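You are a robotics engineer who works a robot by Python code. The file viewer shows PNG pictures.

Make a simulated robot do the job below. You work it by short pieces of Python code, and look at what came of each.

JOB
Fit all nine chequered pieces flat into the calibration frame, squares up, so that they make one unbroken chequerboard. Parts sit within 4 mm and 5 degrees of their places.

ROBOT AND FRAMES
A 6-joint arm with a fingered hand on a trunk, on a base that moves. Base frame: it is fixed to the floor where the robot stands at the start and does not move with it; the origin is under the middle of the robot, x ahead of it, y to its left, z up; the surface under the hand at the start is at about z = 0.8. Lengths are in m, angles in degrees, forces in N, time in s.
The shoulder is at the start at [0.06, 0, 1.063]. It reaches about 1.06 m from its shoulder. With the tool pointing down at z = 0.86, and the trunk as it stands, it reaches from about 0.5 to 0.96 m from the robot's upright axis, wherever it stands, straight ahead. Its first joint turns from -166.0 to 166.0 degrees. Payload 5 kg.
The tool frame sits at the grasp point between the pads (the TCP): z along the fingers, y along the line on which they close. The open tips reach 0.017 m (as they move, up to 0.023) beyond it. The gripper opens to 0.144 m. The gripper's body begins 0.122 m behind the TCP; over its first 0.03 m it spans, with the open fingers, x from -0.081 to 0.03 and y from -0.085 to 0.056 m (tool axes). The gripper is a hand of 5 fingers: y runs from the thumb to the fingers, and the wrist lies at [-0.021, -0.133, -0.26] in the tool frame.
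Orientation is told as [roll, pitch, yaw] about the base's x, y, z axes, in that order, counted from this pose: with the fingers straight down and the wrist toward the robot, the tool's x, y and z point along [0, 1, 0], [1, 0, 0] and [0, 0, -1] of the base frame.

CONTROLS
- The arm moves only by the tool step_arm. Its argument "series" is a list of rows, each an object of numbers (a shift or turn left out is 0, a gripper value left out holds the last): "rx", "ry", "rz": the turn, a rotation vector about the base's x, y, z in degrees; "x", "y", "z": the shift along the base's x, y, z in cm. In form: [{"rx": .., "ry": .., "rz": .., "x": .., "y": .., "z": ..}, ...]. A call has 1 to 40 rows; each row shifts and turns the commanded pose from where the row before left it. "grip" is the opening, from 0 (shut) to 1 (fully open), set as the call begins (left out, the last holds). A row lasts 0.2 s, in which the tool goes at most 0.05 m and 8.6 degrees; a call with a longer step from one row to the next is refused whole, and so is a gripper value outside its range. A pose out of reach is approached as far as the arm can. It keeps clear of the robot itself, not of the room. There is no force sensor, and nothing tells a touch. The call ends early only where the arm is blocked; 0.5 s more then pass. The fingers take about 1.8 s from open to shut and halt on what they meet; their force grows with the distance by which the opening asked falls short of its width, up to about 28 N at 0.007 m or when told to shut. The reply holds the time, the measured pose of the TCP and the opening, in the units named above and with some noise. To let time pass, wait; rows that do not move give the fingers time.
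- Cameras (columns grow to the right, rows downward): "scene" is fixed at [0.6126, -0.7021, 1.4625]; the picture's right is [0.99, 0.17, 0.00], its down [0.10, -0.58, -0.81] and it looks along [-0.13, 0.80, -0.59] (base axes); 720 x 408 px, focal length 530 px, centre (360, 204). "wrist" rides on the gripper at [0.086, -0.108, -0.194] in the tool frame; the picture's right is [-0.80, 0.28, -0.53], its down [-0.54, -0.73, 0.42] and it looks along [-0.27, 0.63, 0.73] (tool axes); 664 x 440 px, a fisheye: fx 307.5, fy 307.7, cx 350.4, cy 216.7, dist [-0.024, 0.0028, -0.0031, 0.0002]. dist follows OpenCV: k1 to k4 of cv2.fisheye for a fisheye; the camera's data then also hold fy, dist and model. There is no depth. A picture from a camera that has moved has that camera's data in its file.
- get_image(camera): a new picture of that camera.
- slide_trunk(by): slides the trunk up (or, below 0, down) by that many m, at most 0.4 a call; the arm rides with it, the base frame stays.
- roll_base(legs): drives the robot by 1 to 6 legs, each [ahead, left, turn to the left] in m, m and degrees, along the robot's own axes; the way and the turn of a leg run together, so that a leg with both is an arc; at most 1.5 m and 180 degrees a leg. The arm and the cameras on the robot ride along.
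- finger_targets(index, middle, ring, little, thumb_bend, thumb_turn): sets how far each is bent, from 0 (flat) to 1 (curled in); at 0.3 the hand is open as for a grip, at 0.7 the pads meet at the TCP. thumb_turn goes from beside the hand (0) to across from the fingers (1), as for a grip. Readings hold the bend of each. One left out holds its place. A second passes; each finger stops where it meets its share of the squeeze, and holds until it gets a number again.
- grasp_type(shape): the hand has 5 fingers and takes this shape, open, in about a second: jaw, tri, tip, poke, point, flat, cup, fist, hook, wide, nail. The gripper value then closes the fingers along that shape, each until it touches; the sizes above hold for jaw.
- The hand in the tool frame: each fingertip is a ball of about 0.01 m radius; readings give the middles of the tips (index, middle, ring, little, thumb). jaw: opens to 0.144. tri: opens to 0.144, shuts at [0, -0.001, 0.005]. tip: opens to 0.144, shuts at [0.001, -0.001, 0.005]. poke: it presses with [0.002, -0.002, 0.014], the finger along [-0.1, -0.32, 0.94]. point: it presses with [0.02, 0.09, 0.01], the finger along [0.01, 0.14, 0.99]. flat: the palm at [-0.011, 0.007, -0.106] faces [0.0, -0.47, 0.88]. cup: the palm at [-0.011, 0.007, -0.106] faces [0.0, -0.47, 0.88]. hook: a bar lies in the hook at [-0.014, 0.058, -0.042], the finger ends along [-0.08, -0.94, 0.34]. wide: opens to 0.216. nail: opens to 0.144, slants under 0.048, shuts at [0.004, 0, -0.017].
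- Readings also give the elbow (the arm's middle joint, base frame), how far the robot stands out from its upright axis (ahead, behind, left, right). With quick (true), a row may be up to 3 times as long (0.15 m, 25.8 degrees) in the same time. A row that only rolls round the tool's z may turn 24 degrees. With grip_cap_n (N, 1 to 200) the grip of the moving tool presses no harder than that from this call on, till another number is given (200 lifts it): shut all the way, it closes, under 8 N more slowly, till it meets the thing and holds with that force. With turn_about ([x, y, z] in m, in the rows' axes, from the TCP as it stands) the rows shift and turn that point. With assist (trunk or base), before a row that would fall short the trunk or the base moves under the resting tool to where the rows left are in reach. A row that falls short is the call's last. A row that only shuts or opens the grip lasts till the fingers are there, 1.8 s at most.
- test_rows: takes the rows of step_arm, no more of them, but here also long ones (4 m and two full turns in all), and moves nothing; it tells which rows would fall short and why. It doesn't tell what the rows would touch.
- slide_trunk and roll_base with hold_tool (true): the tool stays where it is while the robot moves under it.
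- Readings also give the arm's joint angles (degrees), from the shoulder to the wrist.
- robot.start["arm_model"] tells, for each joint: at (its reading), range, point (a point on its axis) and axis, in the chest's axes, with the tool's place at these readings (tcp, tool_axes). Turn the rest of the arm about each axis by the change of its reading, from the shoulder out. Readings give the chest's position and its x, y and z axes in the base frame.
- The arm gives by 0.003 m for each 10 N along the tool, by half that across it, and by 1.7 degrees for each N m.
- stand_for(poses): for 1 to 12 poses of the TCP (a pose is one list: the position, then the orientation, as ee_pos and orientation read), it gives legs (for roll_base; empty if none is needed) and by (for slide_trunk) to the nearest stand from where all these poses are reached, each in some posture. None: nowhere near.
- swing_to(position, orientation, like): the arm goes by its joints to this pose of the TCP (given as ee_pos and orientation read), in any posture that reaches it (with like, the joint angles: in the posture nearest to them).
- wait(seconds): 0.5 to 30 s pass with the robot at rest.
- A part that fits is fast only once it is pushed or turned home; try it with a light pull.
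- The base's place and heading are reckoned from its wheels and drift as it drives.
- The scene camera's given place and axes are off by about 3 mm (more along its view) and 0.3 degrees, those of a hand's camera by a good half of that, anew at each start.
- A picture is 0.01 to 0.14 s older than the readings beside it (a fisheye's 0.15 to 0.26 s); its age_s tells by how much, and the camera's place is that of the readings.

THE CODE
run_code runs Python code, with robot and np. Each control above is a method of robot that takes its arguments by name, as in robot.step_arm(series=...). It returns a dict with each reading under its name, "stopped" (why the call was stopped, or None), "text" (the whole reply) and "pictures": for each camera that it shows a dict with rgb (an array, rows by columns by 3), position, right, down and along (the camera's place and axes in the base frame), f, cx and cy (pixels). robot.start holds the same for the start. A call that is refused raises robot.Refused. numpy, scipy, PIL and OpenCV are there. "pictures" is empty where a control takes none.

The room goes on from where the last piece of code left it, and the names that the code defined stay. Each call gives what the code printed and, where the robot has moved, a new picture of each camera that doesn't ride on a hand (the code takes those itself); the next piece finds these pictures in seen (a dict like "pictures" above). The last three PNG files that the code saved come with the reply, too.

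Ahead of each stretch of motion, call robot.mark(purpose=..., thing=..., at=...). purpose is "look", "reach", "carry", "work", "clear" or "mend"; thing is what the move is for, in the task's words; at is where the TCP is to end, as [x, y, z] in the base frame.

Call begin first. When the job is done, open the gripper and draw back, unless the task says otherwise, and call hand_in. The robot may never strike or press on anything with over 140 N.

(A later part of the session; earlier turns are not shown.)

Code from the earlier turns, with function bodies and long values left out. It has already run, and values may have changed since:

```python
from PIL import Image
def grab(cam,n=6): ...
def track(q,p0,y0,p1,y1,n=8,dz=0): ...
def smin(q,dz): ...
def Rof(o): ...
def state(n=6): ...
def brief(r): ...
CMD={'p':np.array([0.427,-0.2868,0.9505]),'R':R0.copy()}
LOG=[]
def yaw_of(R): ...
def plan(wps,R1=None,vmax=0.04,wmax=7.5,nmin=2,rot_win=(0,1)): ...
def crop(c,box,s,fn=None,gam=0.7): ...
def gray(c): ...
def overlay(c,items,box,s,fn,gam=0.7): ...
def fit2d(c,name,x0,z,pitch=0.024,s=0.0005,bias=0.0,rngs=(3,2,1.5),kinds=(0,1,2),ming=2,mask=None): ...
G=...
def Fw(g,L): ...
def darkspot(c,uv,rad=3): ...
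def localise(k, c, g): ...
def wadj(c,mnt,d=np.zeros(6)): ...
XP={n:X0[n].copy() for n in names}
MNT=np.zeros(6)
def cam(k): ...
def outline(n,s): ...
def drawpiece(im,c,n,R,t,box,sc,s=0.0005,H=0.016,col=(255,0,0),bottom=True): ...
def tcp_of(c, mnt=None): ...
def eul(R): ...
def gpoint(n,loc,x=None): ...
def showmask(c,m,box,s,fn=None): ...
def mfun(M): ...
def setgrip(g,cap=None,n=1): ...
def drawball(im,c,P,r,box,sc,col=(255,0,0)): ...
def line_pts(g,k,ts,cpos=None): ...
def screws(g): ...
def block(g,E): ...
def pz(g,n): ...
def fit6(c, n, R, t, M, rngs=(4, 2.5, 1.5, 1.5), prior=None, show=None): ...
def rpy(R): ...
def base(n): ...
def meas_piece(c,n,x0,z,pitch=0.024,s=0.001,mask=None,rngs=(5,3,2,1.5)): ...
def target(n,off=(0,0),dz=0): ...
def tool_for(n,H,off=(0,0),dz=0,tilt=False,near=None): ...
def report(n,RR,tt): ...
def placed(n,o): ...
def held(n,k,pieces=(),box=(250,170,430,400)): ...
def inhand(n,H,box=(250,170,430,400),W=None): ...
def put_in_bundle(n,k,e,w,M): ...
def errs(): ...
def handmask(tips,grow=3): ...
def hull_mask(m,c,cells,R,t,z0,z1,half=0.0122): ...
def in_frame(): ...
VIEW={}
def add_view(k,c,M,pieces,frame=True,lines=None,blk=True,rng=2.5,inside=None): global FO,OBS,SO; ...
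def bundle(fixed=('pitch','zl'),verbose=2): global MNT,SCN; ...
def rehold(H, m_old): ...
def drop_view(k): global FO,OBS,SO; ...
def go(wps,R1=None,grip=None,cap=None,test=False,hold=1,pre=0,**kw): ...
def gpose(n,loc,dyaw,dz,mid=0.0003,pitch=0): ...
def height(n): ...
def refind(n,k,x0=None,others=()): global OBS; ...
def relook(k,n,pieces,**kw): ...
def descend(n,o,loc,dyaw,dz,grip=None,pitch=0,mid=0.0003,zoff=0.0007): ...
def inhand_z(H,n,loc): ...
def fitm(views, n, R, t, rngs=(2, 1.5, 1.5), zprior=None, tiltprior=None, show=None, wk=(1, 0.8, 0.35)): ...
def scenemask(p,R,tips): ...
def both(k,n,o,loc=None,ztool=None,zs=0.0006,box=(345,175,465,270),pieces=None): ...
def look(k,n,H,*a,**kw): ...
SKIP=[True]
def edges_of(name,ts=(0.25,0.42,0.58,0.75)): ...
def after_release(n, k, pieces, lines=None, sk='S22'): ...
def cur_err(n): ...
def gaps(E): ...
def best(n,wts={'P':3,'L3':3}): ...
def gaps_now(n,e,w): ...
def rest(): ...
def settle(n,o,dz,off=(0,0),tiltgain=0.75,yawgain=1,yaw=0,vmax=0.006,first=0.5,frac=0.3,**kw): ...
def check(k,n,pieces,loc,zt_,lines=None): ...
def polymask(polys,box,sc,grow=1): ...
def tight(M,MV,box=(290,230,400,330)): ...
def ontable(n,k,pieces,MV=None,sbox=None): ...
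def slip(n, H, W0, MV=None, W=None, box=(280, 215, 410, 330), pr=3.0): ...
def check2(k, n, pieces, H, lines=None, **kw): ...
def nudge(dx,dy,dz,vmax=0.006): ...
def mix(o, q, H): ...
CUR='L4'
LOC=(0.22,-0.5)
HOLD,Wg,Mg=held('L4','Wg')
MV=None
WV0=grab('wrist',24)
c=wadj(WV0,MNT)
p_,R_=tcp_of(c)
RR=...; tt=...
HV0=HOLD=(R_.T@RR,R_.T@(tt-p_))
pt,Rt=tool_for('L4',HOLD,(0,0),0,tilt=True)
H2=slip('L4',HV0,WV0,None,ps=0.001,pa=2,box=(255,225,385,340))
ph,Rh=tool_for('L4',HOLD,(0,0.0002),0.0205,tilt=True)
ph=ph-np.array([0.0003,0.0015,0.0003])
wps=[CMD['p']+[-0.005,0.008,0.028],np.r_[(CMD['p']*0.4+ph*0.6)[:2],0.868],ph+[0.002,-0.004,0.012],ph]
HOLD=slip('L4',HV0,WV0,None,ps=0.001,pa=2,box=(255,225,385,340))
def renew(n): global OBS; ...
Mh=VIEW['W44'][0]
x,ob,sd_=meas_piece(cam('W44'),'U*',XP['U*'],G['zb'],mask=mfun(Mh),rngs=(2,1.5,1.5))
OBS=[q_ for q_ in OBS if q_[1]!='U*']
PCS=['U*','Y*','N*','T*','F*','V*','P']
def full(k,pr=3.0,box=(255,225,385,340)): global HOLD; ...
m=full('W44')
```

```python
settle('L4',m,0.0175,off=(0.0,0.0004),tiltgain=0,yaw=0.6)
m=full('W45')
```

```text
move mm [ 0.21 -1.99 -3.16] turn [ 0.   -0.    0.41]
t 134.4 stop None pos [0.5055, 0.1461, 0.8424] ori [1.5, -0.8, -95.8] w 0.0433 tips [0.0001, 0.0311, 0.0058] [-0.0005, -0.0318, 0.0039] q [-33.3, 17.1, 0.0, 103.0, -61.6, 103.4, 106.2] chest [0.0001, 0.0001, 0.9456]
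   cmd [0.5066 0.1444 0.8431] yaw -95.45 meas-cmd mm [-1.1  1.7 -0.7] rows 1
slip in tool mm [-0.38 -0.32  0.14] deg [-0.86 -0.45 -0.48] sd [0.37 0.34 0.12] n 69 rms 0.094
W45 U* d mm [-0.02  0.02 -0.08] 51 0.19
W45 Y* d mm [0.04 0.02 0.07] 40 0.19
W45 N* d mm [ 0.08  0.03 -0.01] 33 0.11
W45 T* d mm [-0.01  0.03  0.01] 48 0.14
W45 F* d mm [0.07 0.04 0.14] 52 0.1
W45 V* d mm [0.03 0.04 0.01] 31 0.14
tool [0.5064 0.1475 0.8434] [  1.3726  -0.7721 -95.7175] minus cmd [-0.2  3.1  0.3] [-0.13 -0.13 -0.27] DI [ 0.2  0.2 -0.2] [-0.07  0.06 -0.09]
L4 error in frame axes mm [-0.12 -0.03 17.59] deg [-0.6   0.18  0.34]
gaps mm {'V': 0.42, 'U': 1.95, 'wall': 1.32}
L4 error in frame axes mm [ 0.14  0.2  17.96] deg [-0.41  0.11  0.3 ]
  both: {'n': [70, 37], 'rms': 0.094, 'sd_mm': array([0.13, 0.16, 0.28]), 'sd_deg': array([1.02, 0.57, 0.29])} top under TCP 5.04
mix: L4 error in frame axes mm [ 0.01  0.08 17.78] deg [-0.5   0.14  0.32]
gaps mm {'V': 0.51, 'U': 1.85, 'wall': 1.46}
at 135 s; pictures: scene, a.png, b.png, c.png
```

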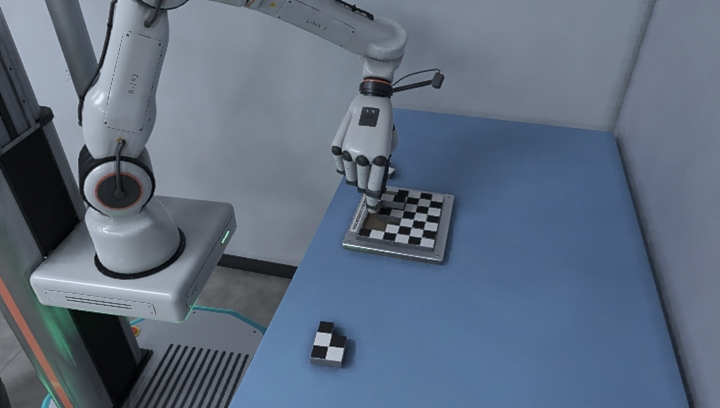

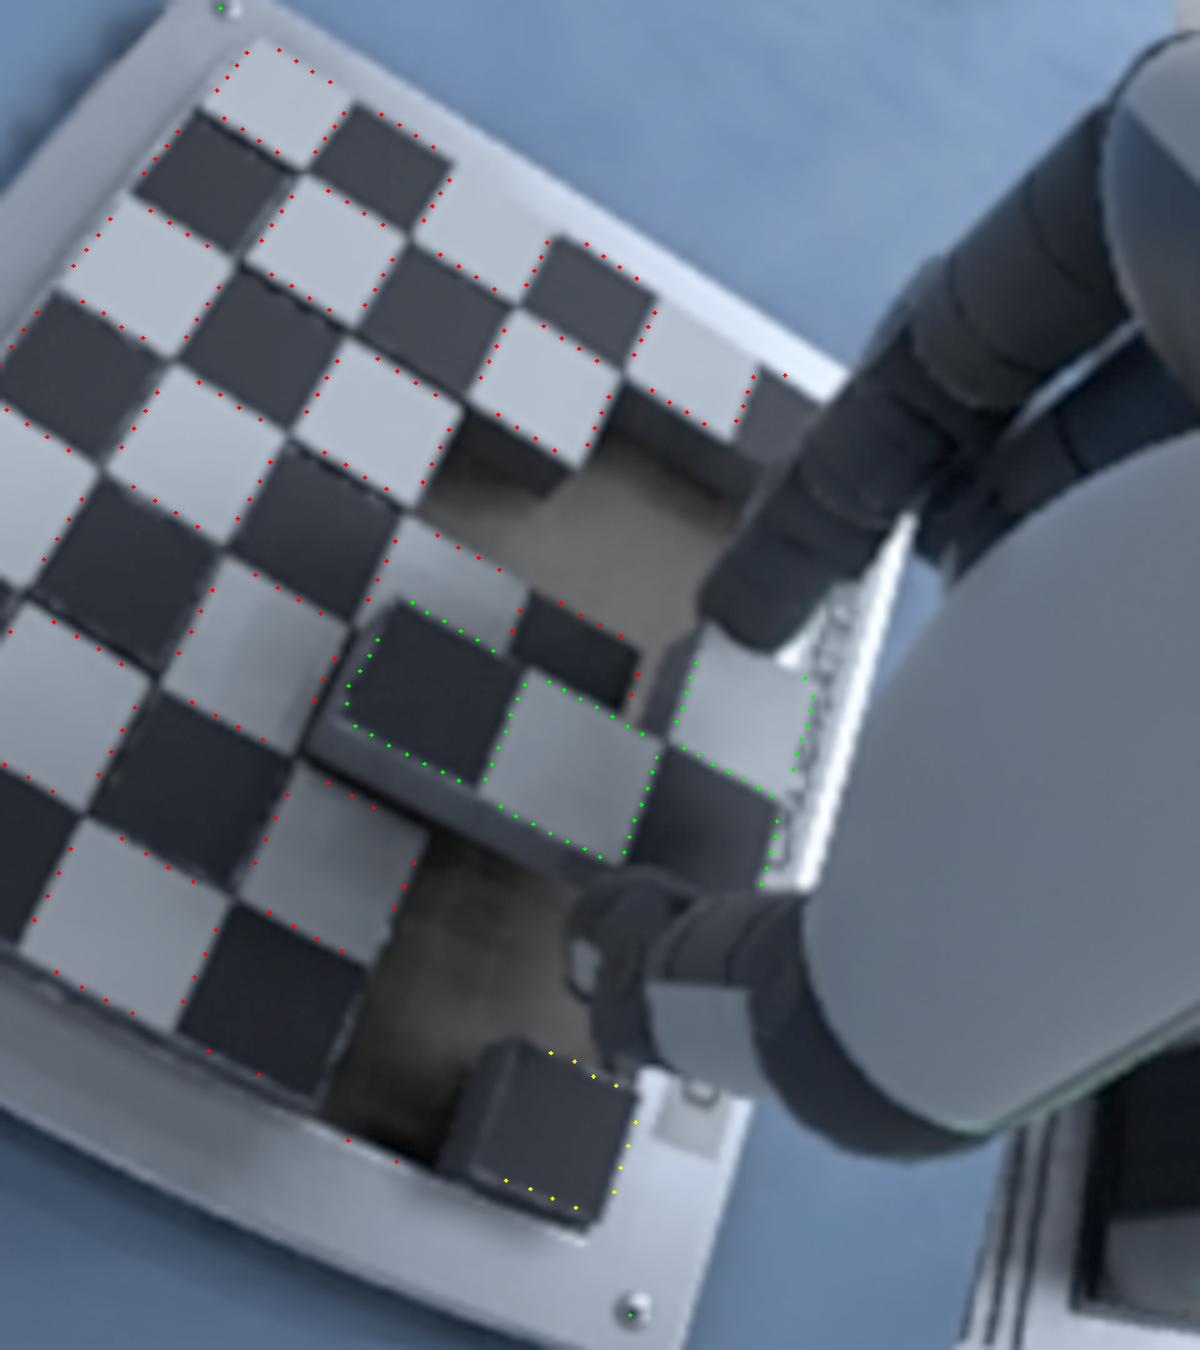

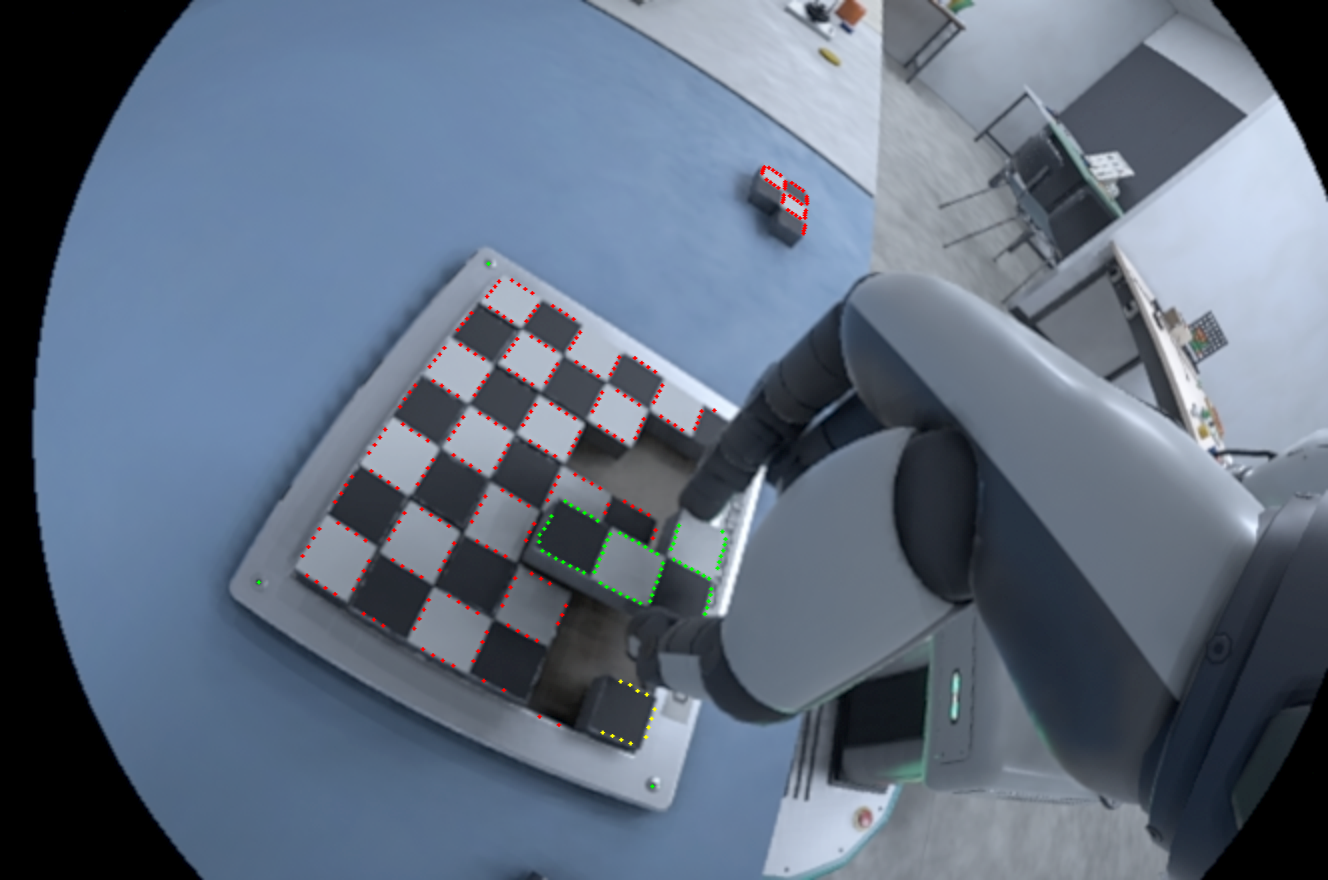

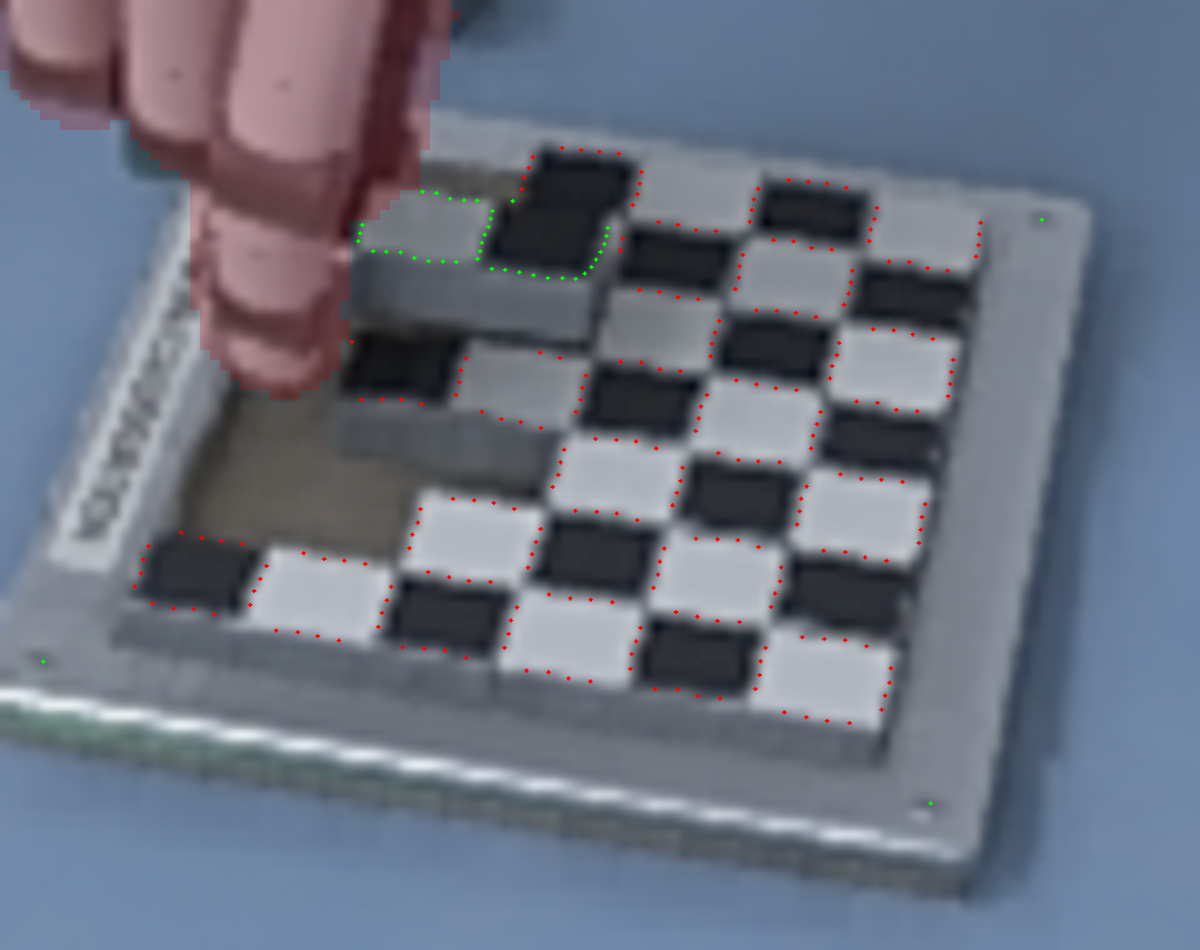

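```python
SKIP[0]=True
nudge(0.0,0.5,-9.0,vmax=0.004)
m=full('W46')
```

```text
t 136.0 stop None pos [0.5061, 0.1471, 0.8338] ori [1.4, -0.7, -95.7] w 0.0433 tips [0.0001, 0.0311, 0.0058] [-0.0005, -0.0318, 0.0039] q [-33.4, 17.8, 0.0, 103.3, -61.0, 102.2, 107.4] chest [0.0001, 0.0001, 0.9456]
   cmd [0.5066 0.1449 0.8341] yaw -95.45 meas-cmd mm [-0.5  2.2 -0.3] rows 4
slip in tool mm [-0.86 -0.12  0.43] deg [-1.37 -2.38  0.34] sd [0.44 0.47 0.19] n 53 rms 0.263
W46 U* d mm [-0.01 -0.02 -0.05] 54 0.21
W46 Y* d mm [0.04 0.04 0.07] 40 0.18
W46 N* d mm [-0.01  0.19  0.23] 33 0.12
W46 T* d mm [-0.01  0.01  0.02] 48 0.12
W46 F* d mm [0.02 0.02 0.08] 51 0.1
W46 V* d mm [ 0.04  0.04 -0.01] 27 0.11
tool [0.5065 0.1485 0.8342] [  1.367   -0.7778 -95.6891] minus cmd [-0.1  3.6  0.1] [-0.14 -0.14 -0.24] DI [0.8 0.9 0.7] [-0.07  0.02 -0.06]
L4 error in frame axes mm [-0.29  0.61  7.73] deg [-1.06  2.1  -0.5 ]
gaps mm {'V': 0.43, 'U': 1.71, 'wall': 1.0}
L4 error in frame axes mm [0.27 1.45 9.16] deg [-0.47  1.79 -0.44]
  both: {'n': [51, 22], 'rms': 0.242, 'sd_mm': array([0.13, 0.15, 0.26]), 'sd_deg': array([1.05, 0.79, 0.42])} top under TCP 4.37
mix: L4 error in frame axes mm [-0.01  1.03  8.44] deg [-0.77  1.95 -0.47]
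gaps mm {'V': 0.87, 'U': 1.28, 'wall': 1.29}
at 137 s; pictures: scene, a.png, b.png, c.png
```

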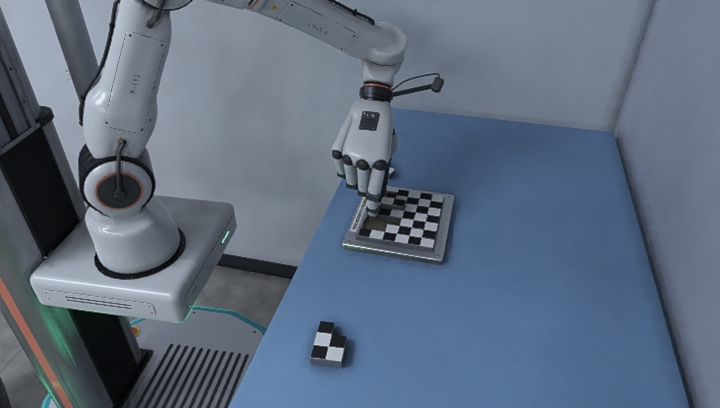

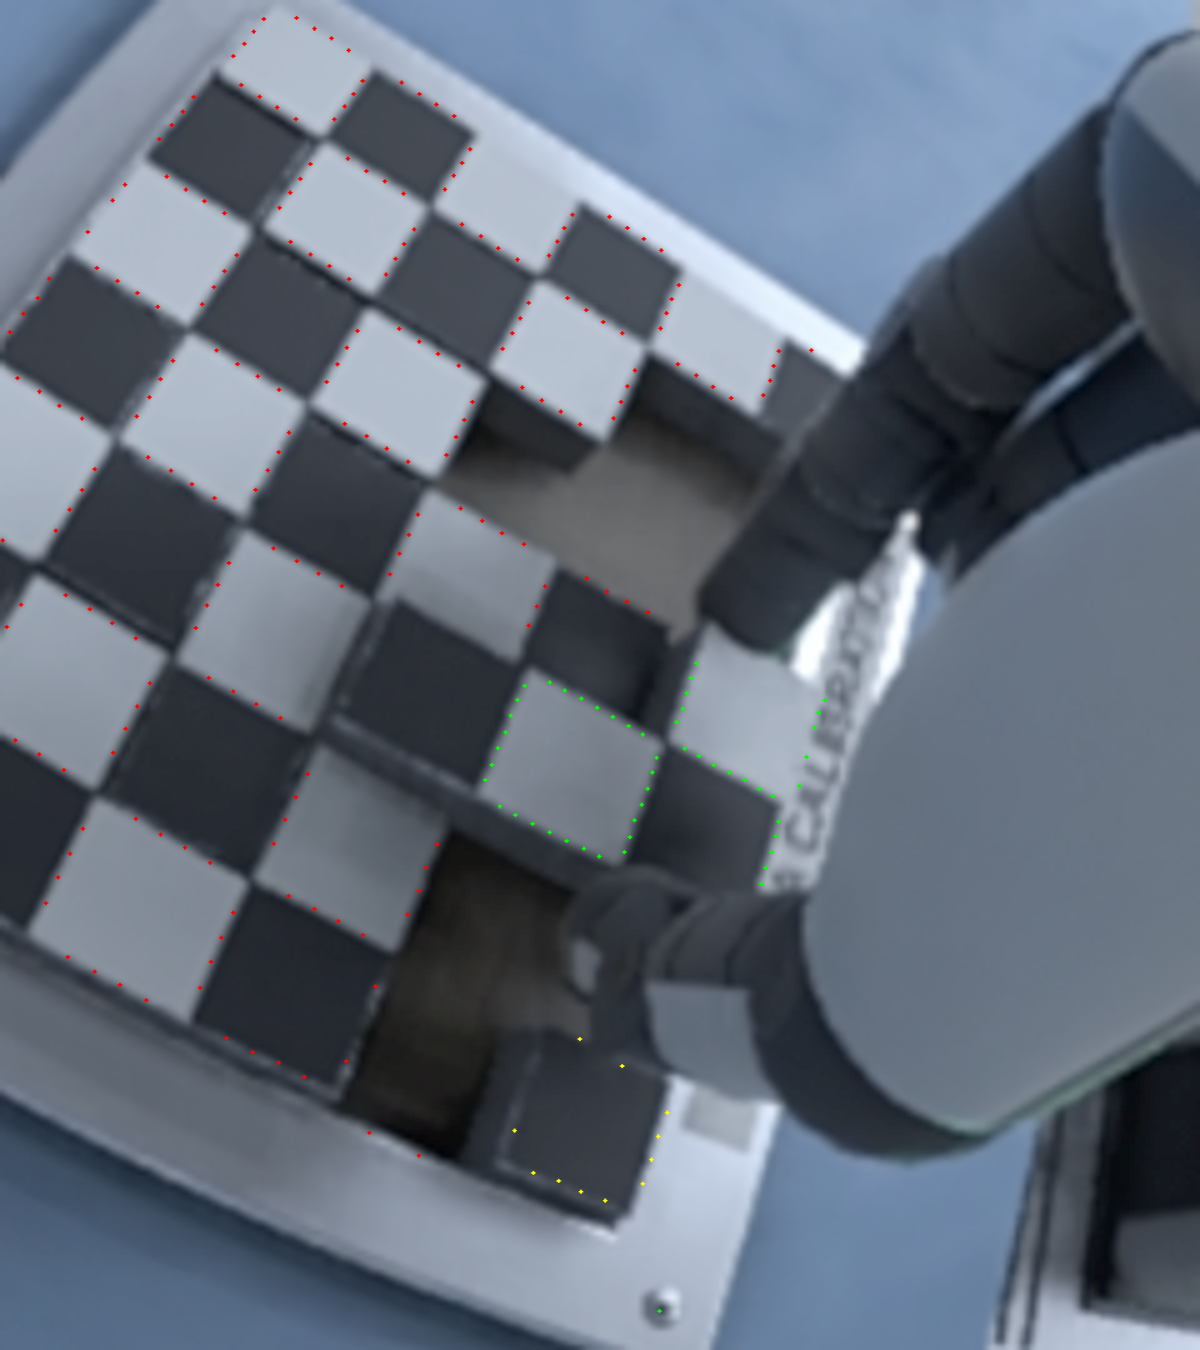

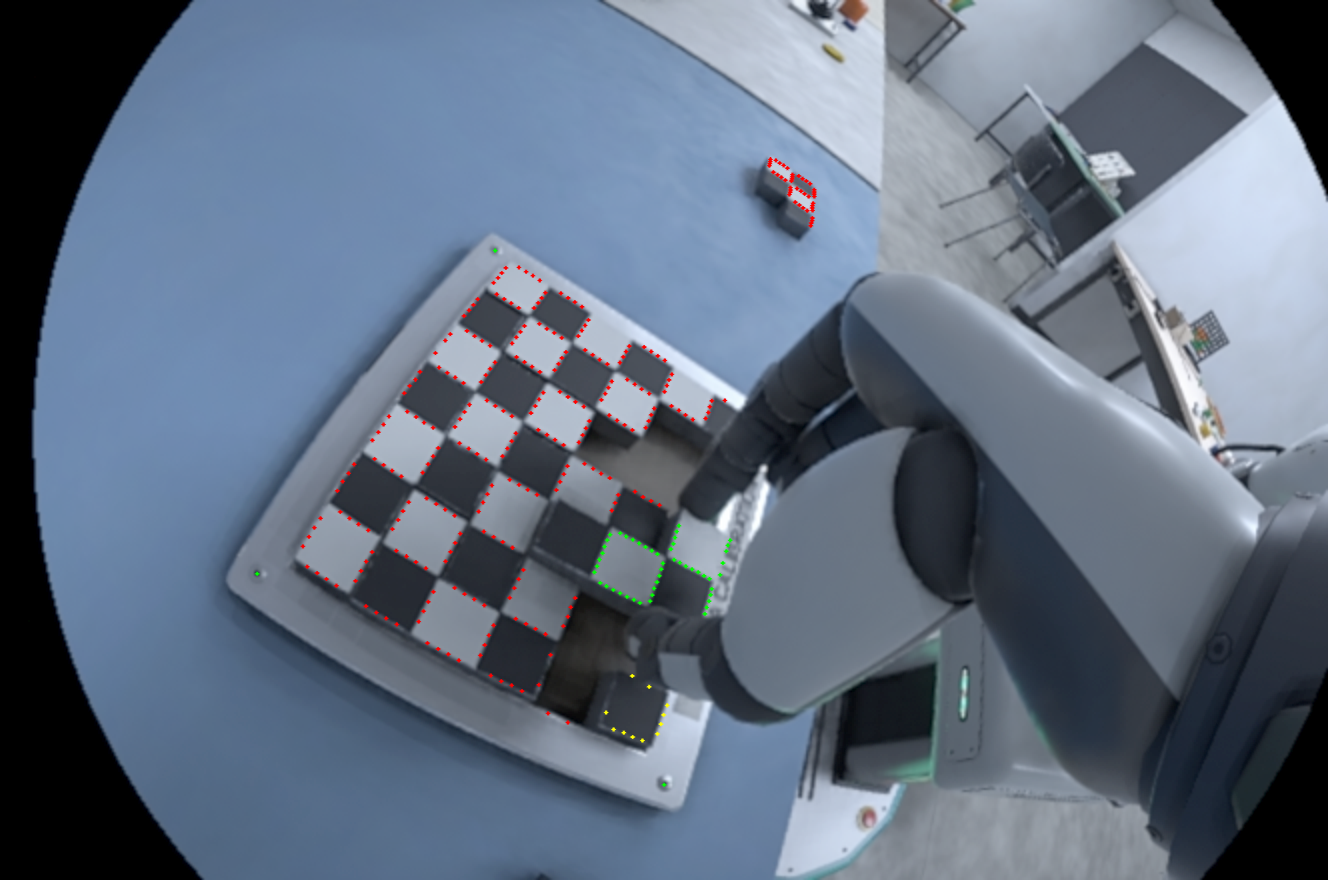

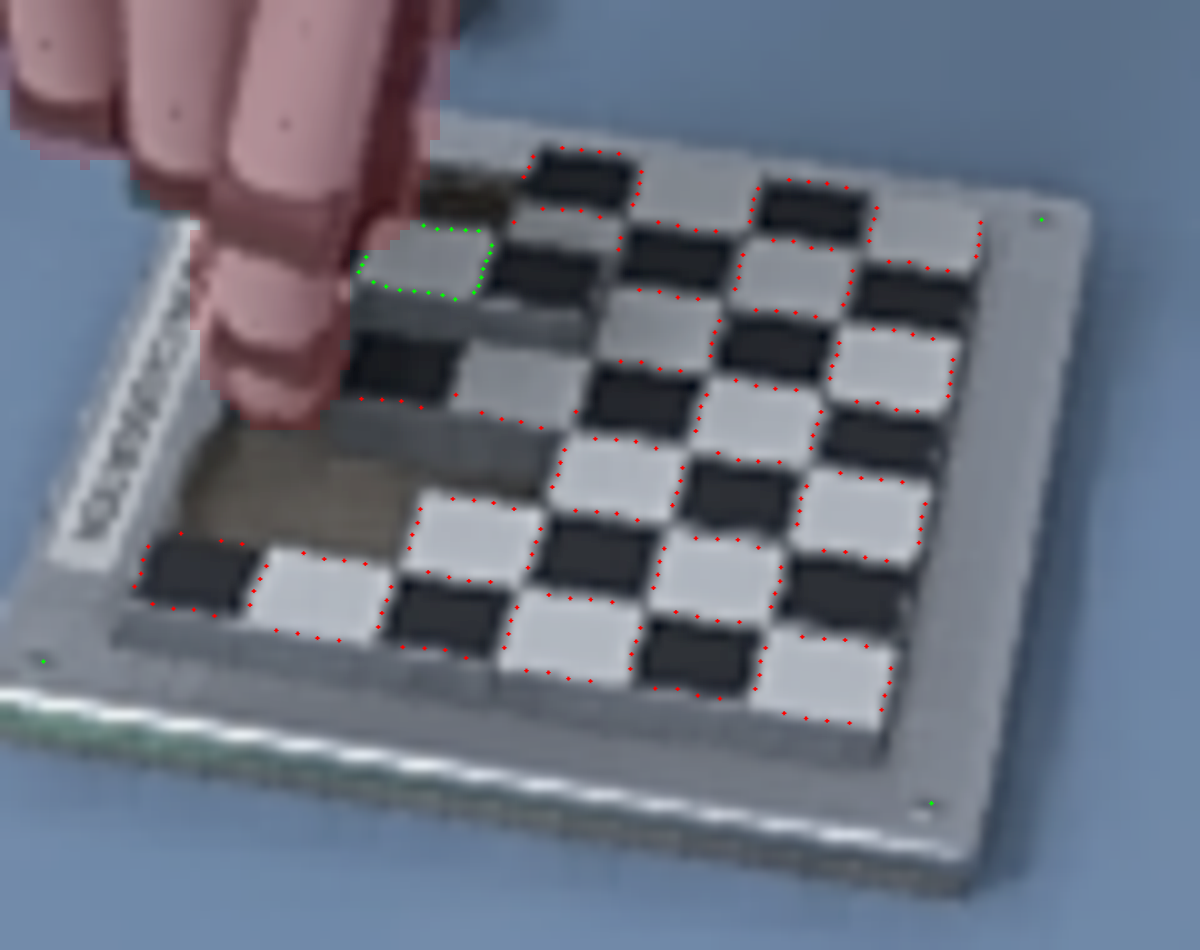

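```python
MV=handmask(LOG[-1]['fingertips'])|polymask([[(790,660),(860,660),(800,900),(745,900)]],np.array([200,130]),5,grow=0)
HOLD=slip('L4',HV0,WV0,MV,ps=0.001,pa=2,box=(255,225,385,340)); report('L4',m['R']@HOLD[0],m['p']+m['R']@HOLD[1])
nudge(0.0,-0.6,-7.7,vmax=0.004)
m=full('W47')
```

```text
slip in tool mm [-0.54 -0.13  0.42] deg [-1.11 -0.84 -0.36] sd [0.47 0.44 0.16] n 40 rms 0.091
L4 error in frame axes mm [-0.09  0.78  8.12] deg [-0.85  0.57  0.23]
t 137.4 stop None pos [0.5072, 0.1462, 0.8275] ori [1.4, -0.7, -95.6] w 0.0433 tips [0.0001, 0.0311, 0.0058] [-0.0005, -0.0318, 0.0039] q [-33.3, 18.4, 0.0, 103.7, -60.6, 101.0, 108.3] chest [0.0001, 0.0001, 0.9456]
   cmd [0.5066 0.1443 0.8264] yaw -95.45 meas-cmd mm [0.6 1.9 1.1] rows 2
slip in tool mm [-0.56 -0.15  0.39] deg [-1.18 -0.88 -0.34] sd [0.46 0.45 0.16] n 40 rms 0.094
W47 U* d mm [-0.05 -0.   -0.01] 49 0.18
W47 Y* d mm [0.02 0.01 0.06] 39 0.16
W47 N* d mm [-0.02  0.14  0.17] 32 0.1
W47 T* d mm [-0.01  0.02  0.  ] 48 0.15
W47 F* d mm [0.05 0.01 0.07] 52 0.13
W47 V* d mm [ 0.11 -0.05 -0.45] 28 0.12
tool [0.5071 0.1474 0.8268] [  1.391   -0.7768 -95.7041] minus cmd [0.5 3.1 0.4] [-0.11 -0.14 -0.26] DI [1.  0.4 1. ] [ 0.03  0.08 -0.06]
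L4 error in frame axes mm [ 0.54 -0.24  0.78] deg [-0.91  0.59  0.19]
gaps mm {'V': 0.07, 'U': 2.27, 'wall': 2.03}
L4 error in frame axes mm [0.95 0.3  1.5 ] deg [-0.24  0.73  0.13]
  both: {'n': [39, 23], 'rms': 0.099, 'sd_mm': array([0.11, 0.14, 0.25]), 'sd_deg': array([1.05, 0.85, 0.37])} top under TCP 4.92
mix: L4 error in frame axes mm [0.75 0.03 1.14] deg [-0.58  0.66  0.16]
gaps mm {'V': 0.31, 'U': 2.02, 'wall': 2.24}
at 138 s; pictures: scene, a.png, b.png, c.png
```

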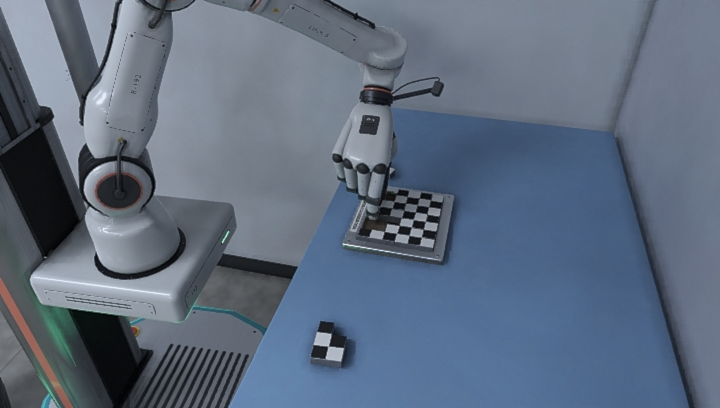

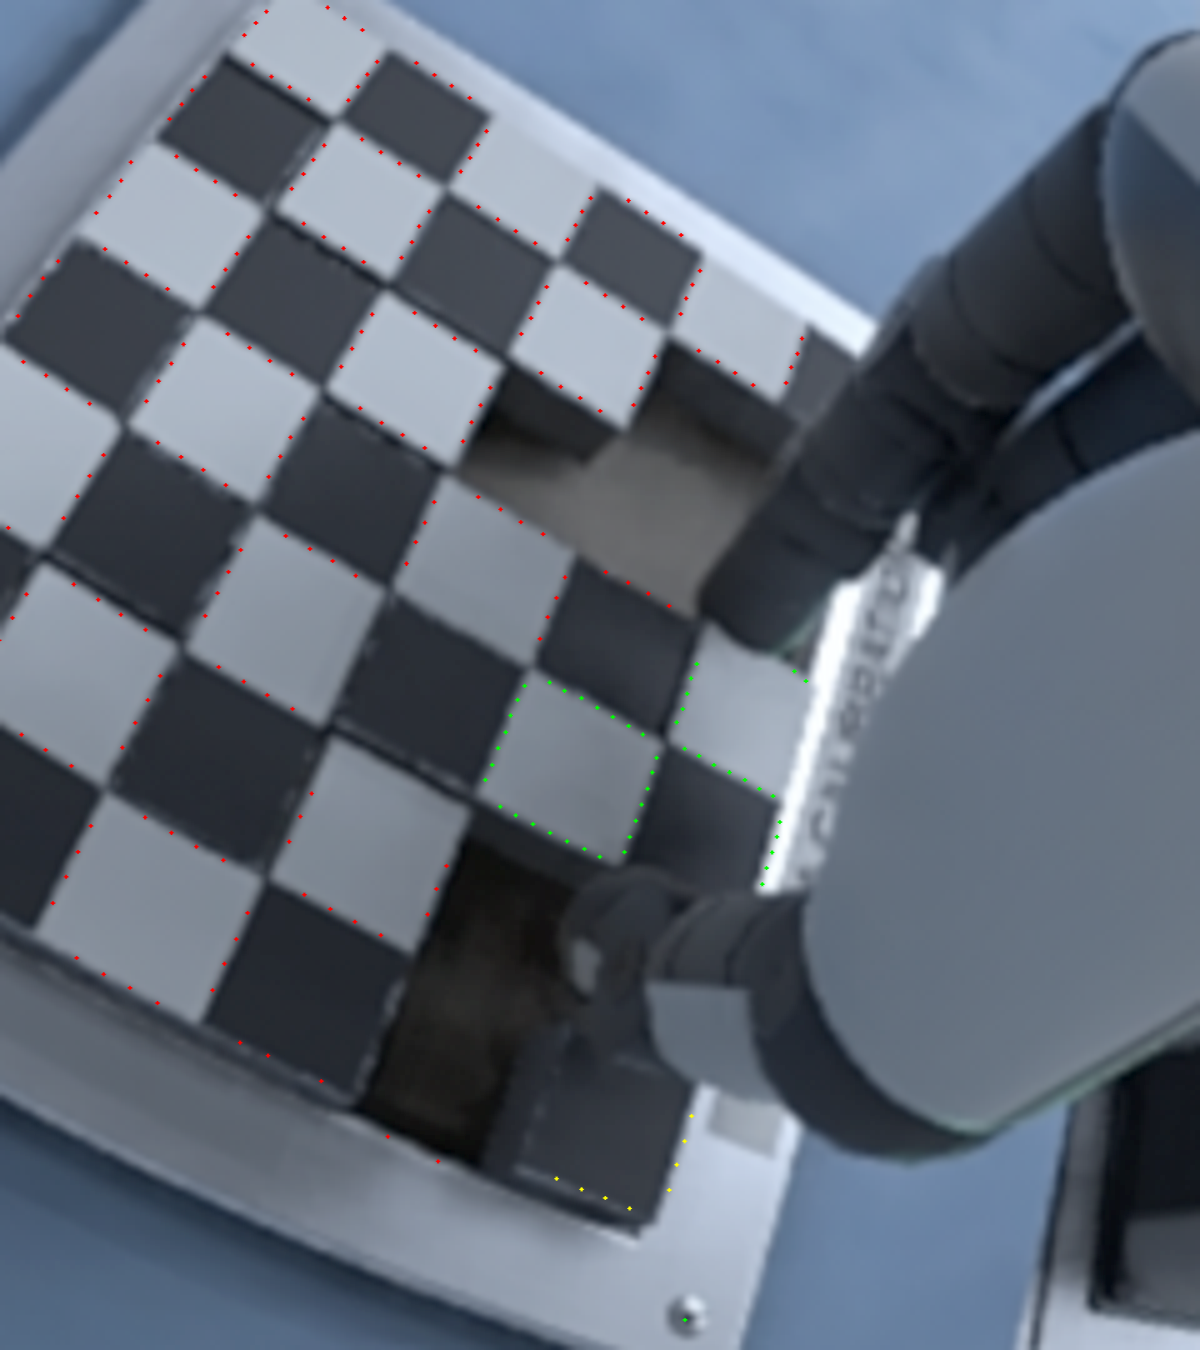

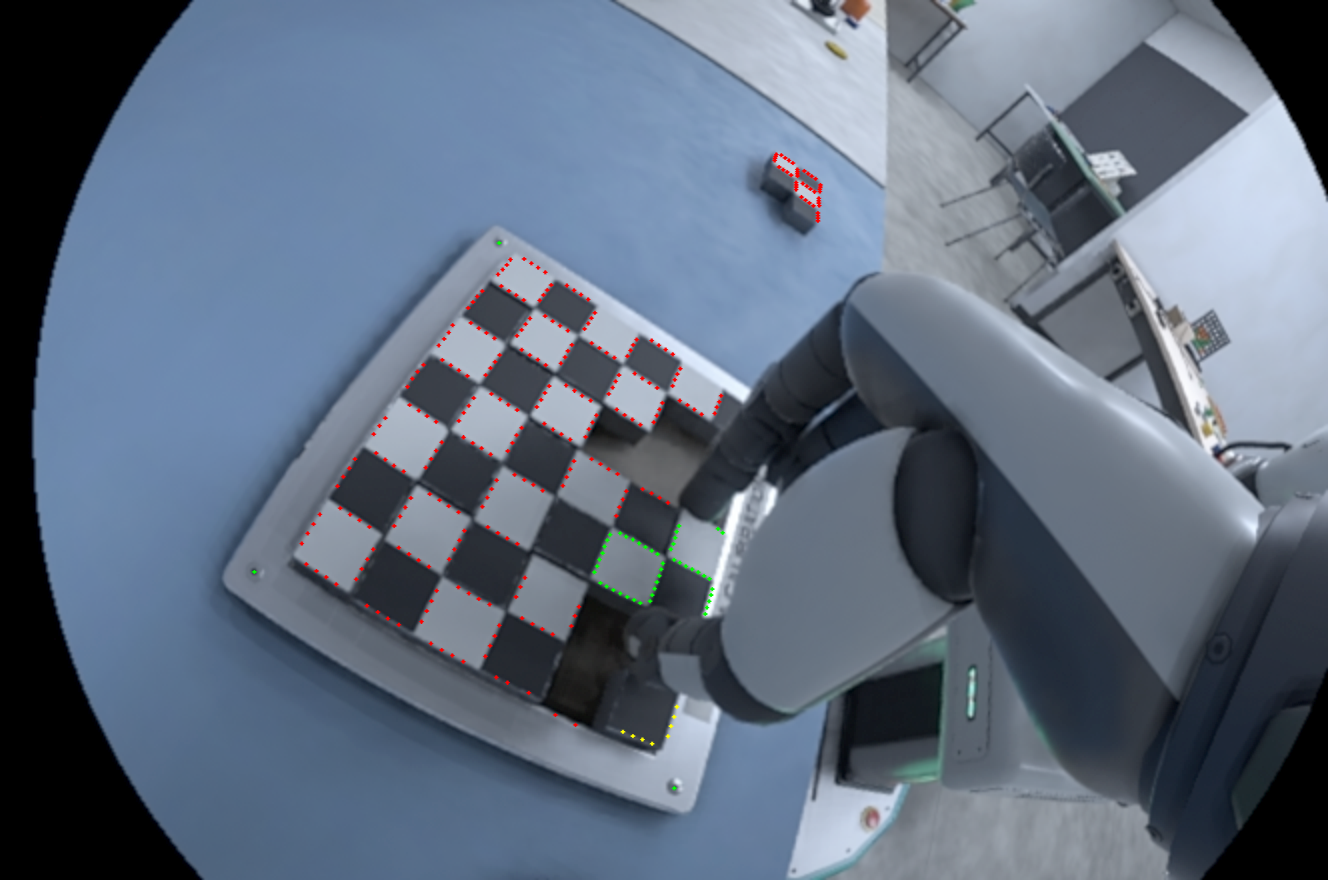

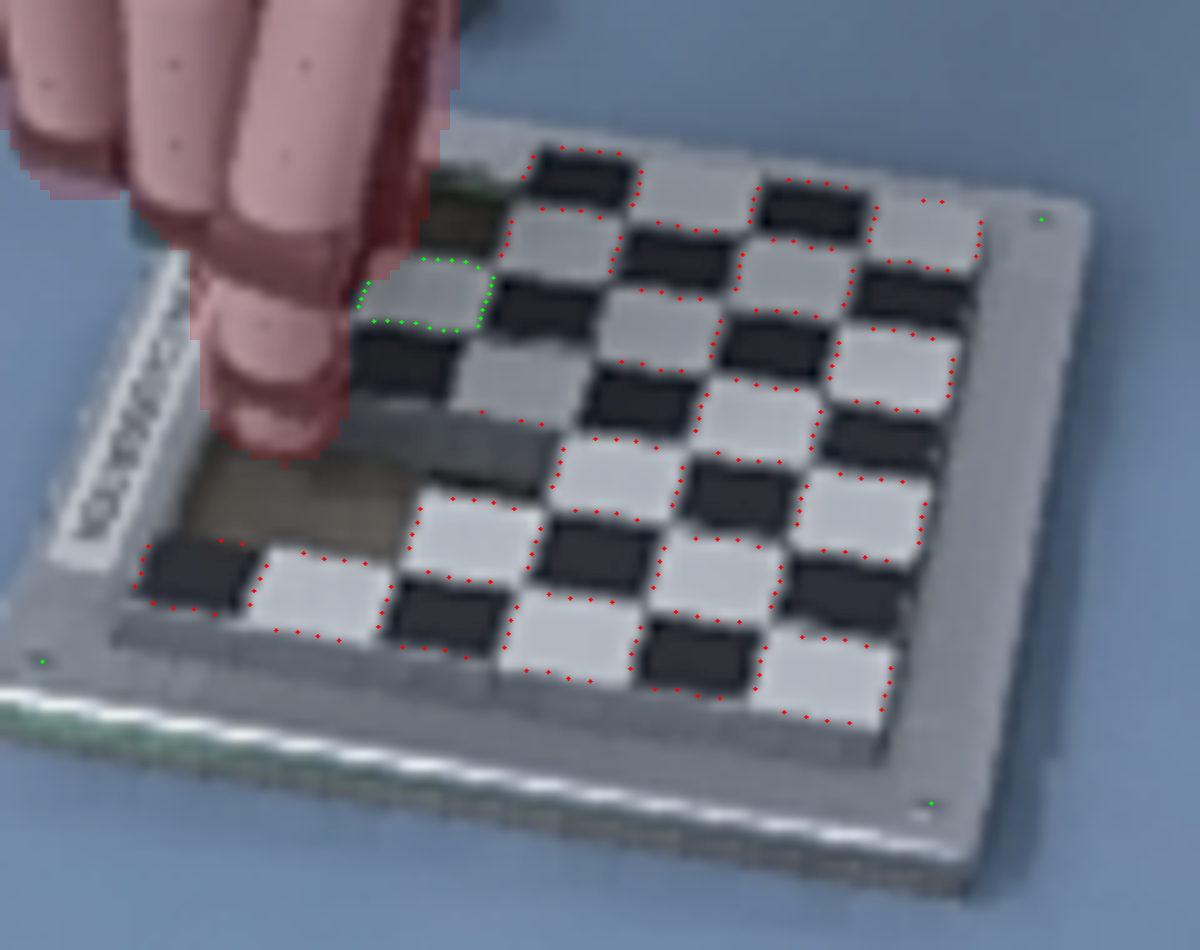

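```python
robot.mark(purpose='clear',thing='four-square L chequered piece',at=[float(v) for v in CMD['p']+[0,0,0.025]])
setgrip(0.355,n=2); rest()
o=look('W48',None,None,PCS,dob=False,lines=[],blk=False); Rp,tp=target('L4'); o['M']=o['M']|MV
o['H']=(o['R'].T@Rp,o['R'].T@(tp-o['p'])); o['RR'],o['tt']=Rp,tp
o=both('S22','L4',o)
```

```text
t 139.4 stop None pos [0.507, 0.1459, 0.8274] ori [1.4, -0.7, -95.6] w 0.0512 tips [0.0001, 0.0361, 0.0065] [0.0008, -0.036, 0.0041] q [-33.3, 18.3, 0.0, 103.8, -60.6, 101.0, 108.3] chest [0.0001, 0.0001, 0.9456]
W48 U* d mm [-0.06 -0.   -0.01] 55 0.16
W48 Y* d mm [0.05 0.04 0.05] 39 0.13
W48 N* d mm [-0.03  0.09  0.09] 33 0.11
W48 T* d mm [-0.02  0.03 -0.03] 48 0.13
W48 F* d mm [0.05 0.03 0.11] 52 0.11
W48 V* d mm [ 0.08 -0.09 -0.37] 36 0.1
W48 P d mm [-0.02 -0.03  0.14] 44 0.12
tool [0.507  0.1473 0.827 ] [  1.3787  -0.7594 -95.7008] minus cmd [0.4 3.  0.6] [-0.12 -0.12 -0.25] DI [1.  0.3 1.1] [ 0.05  0.1  -0.05]
L4 error in frame axes mm [ 0.48  0.17 -0.08] deg [-0.    0.27  0.32]
  both: {'n': [41, 25], 'rms': 0.091, 'sd_mm': array([0.11, 0.14, 0.24]), 'sd_deg': array([0.9 , 0.84, 0.34])} top under TCP 7.12
at 140 s; pictures: scene, a.png, b.png, c.png
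```

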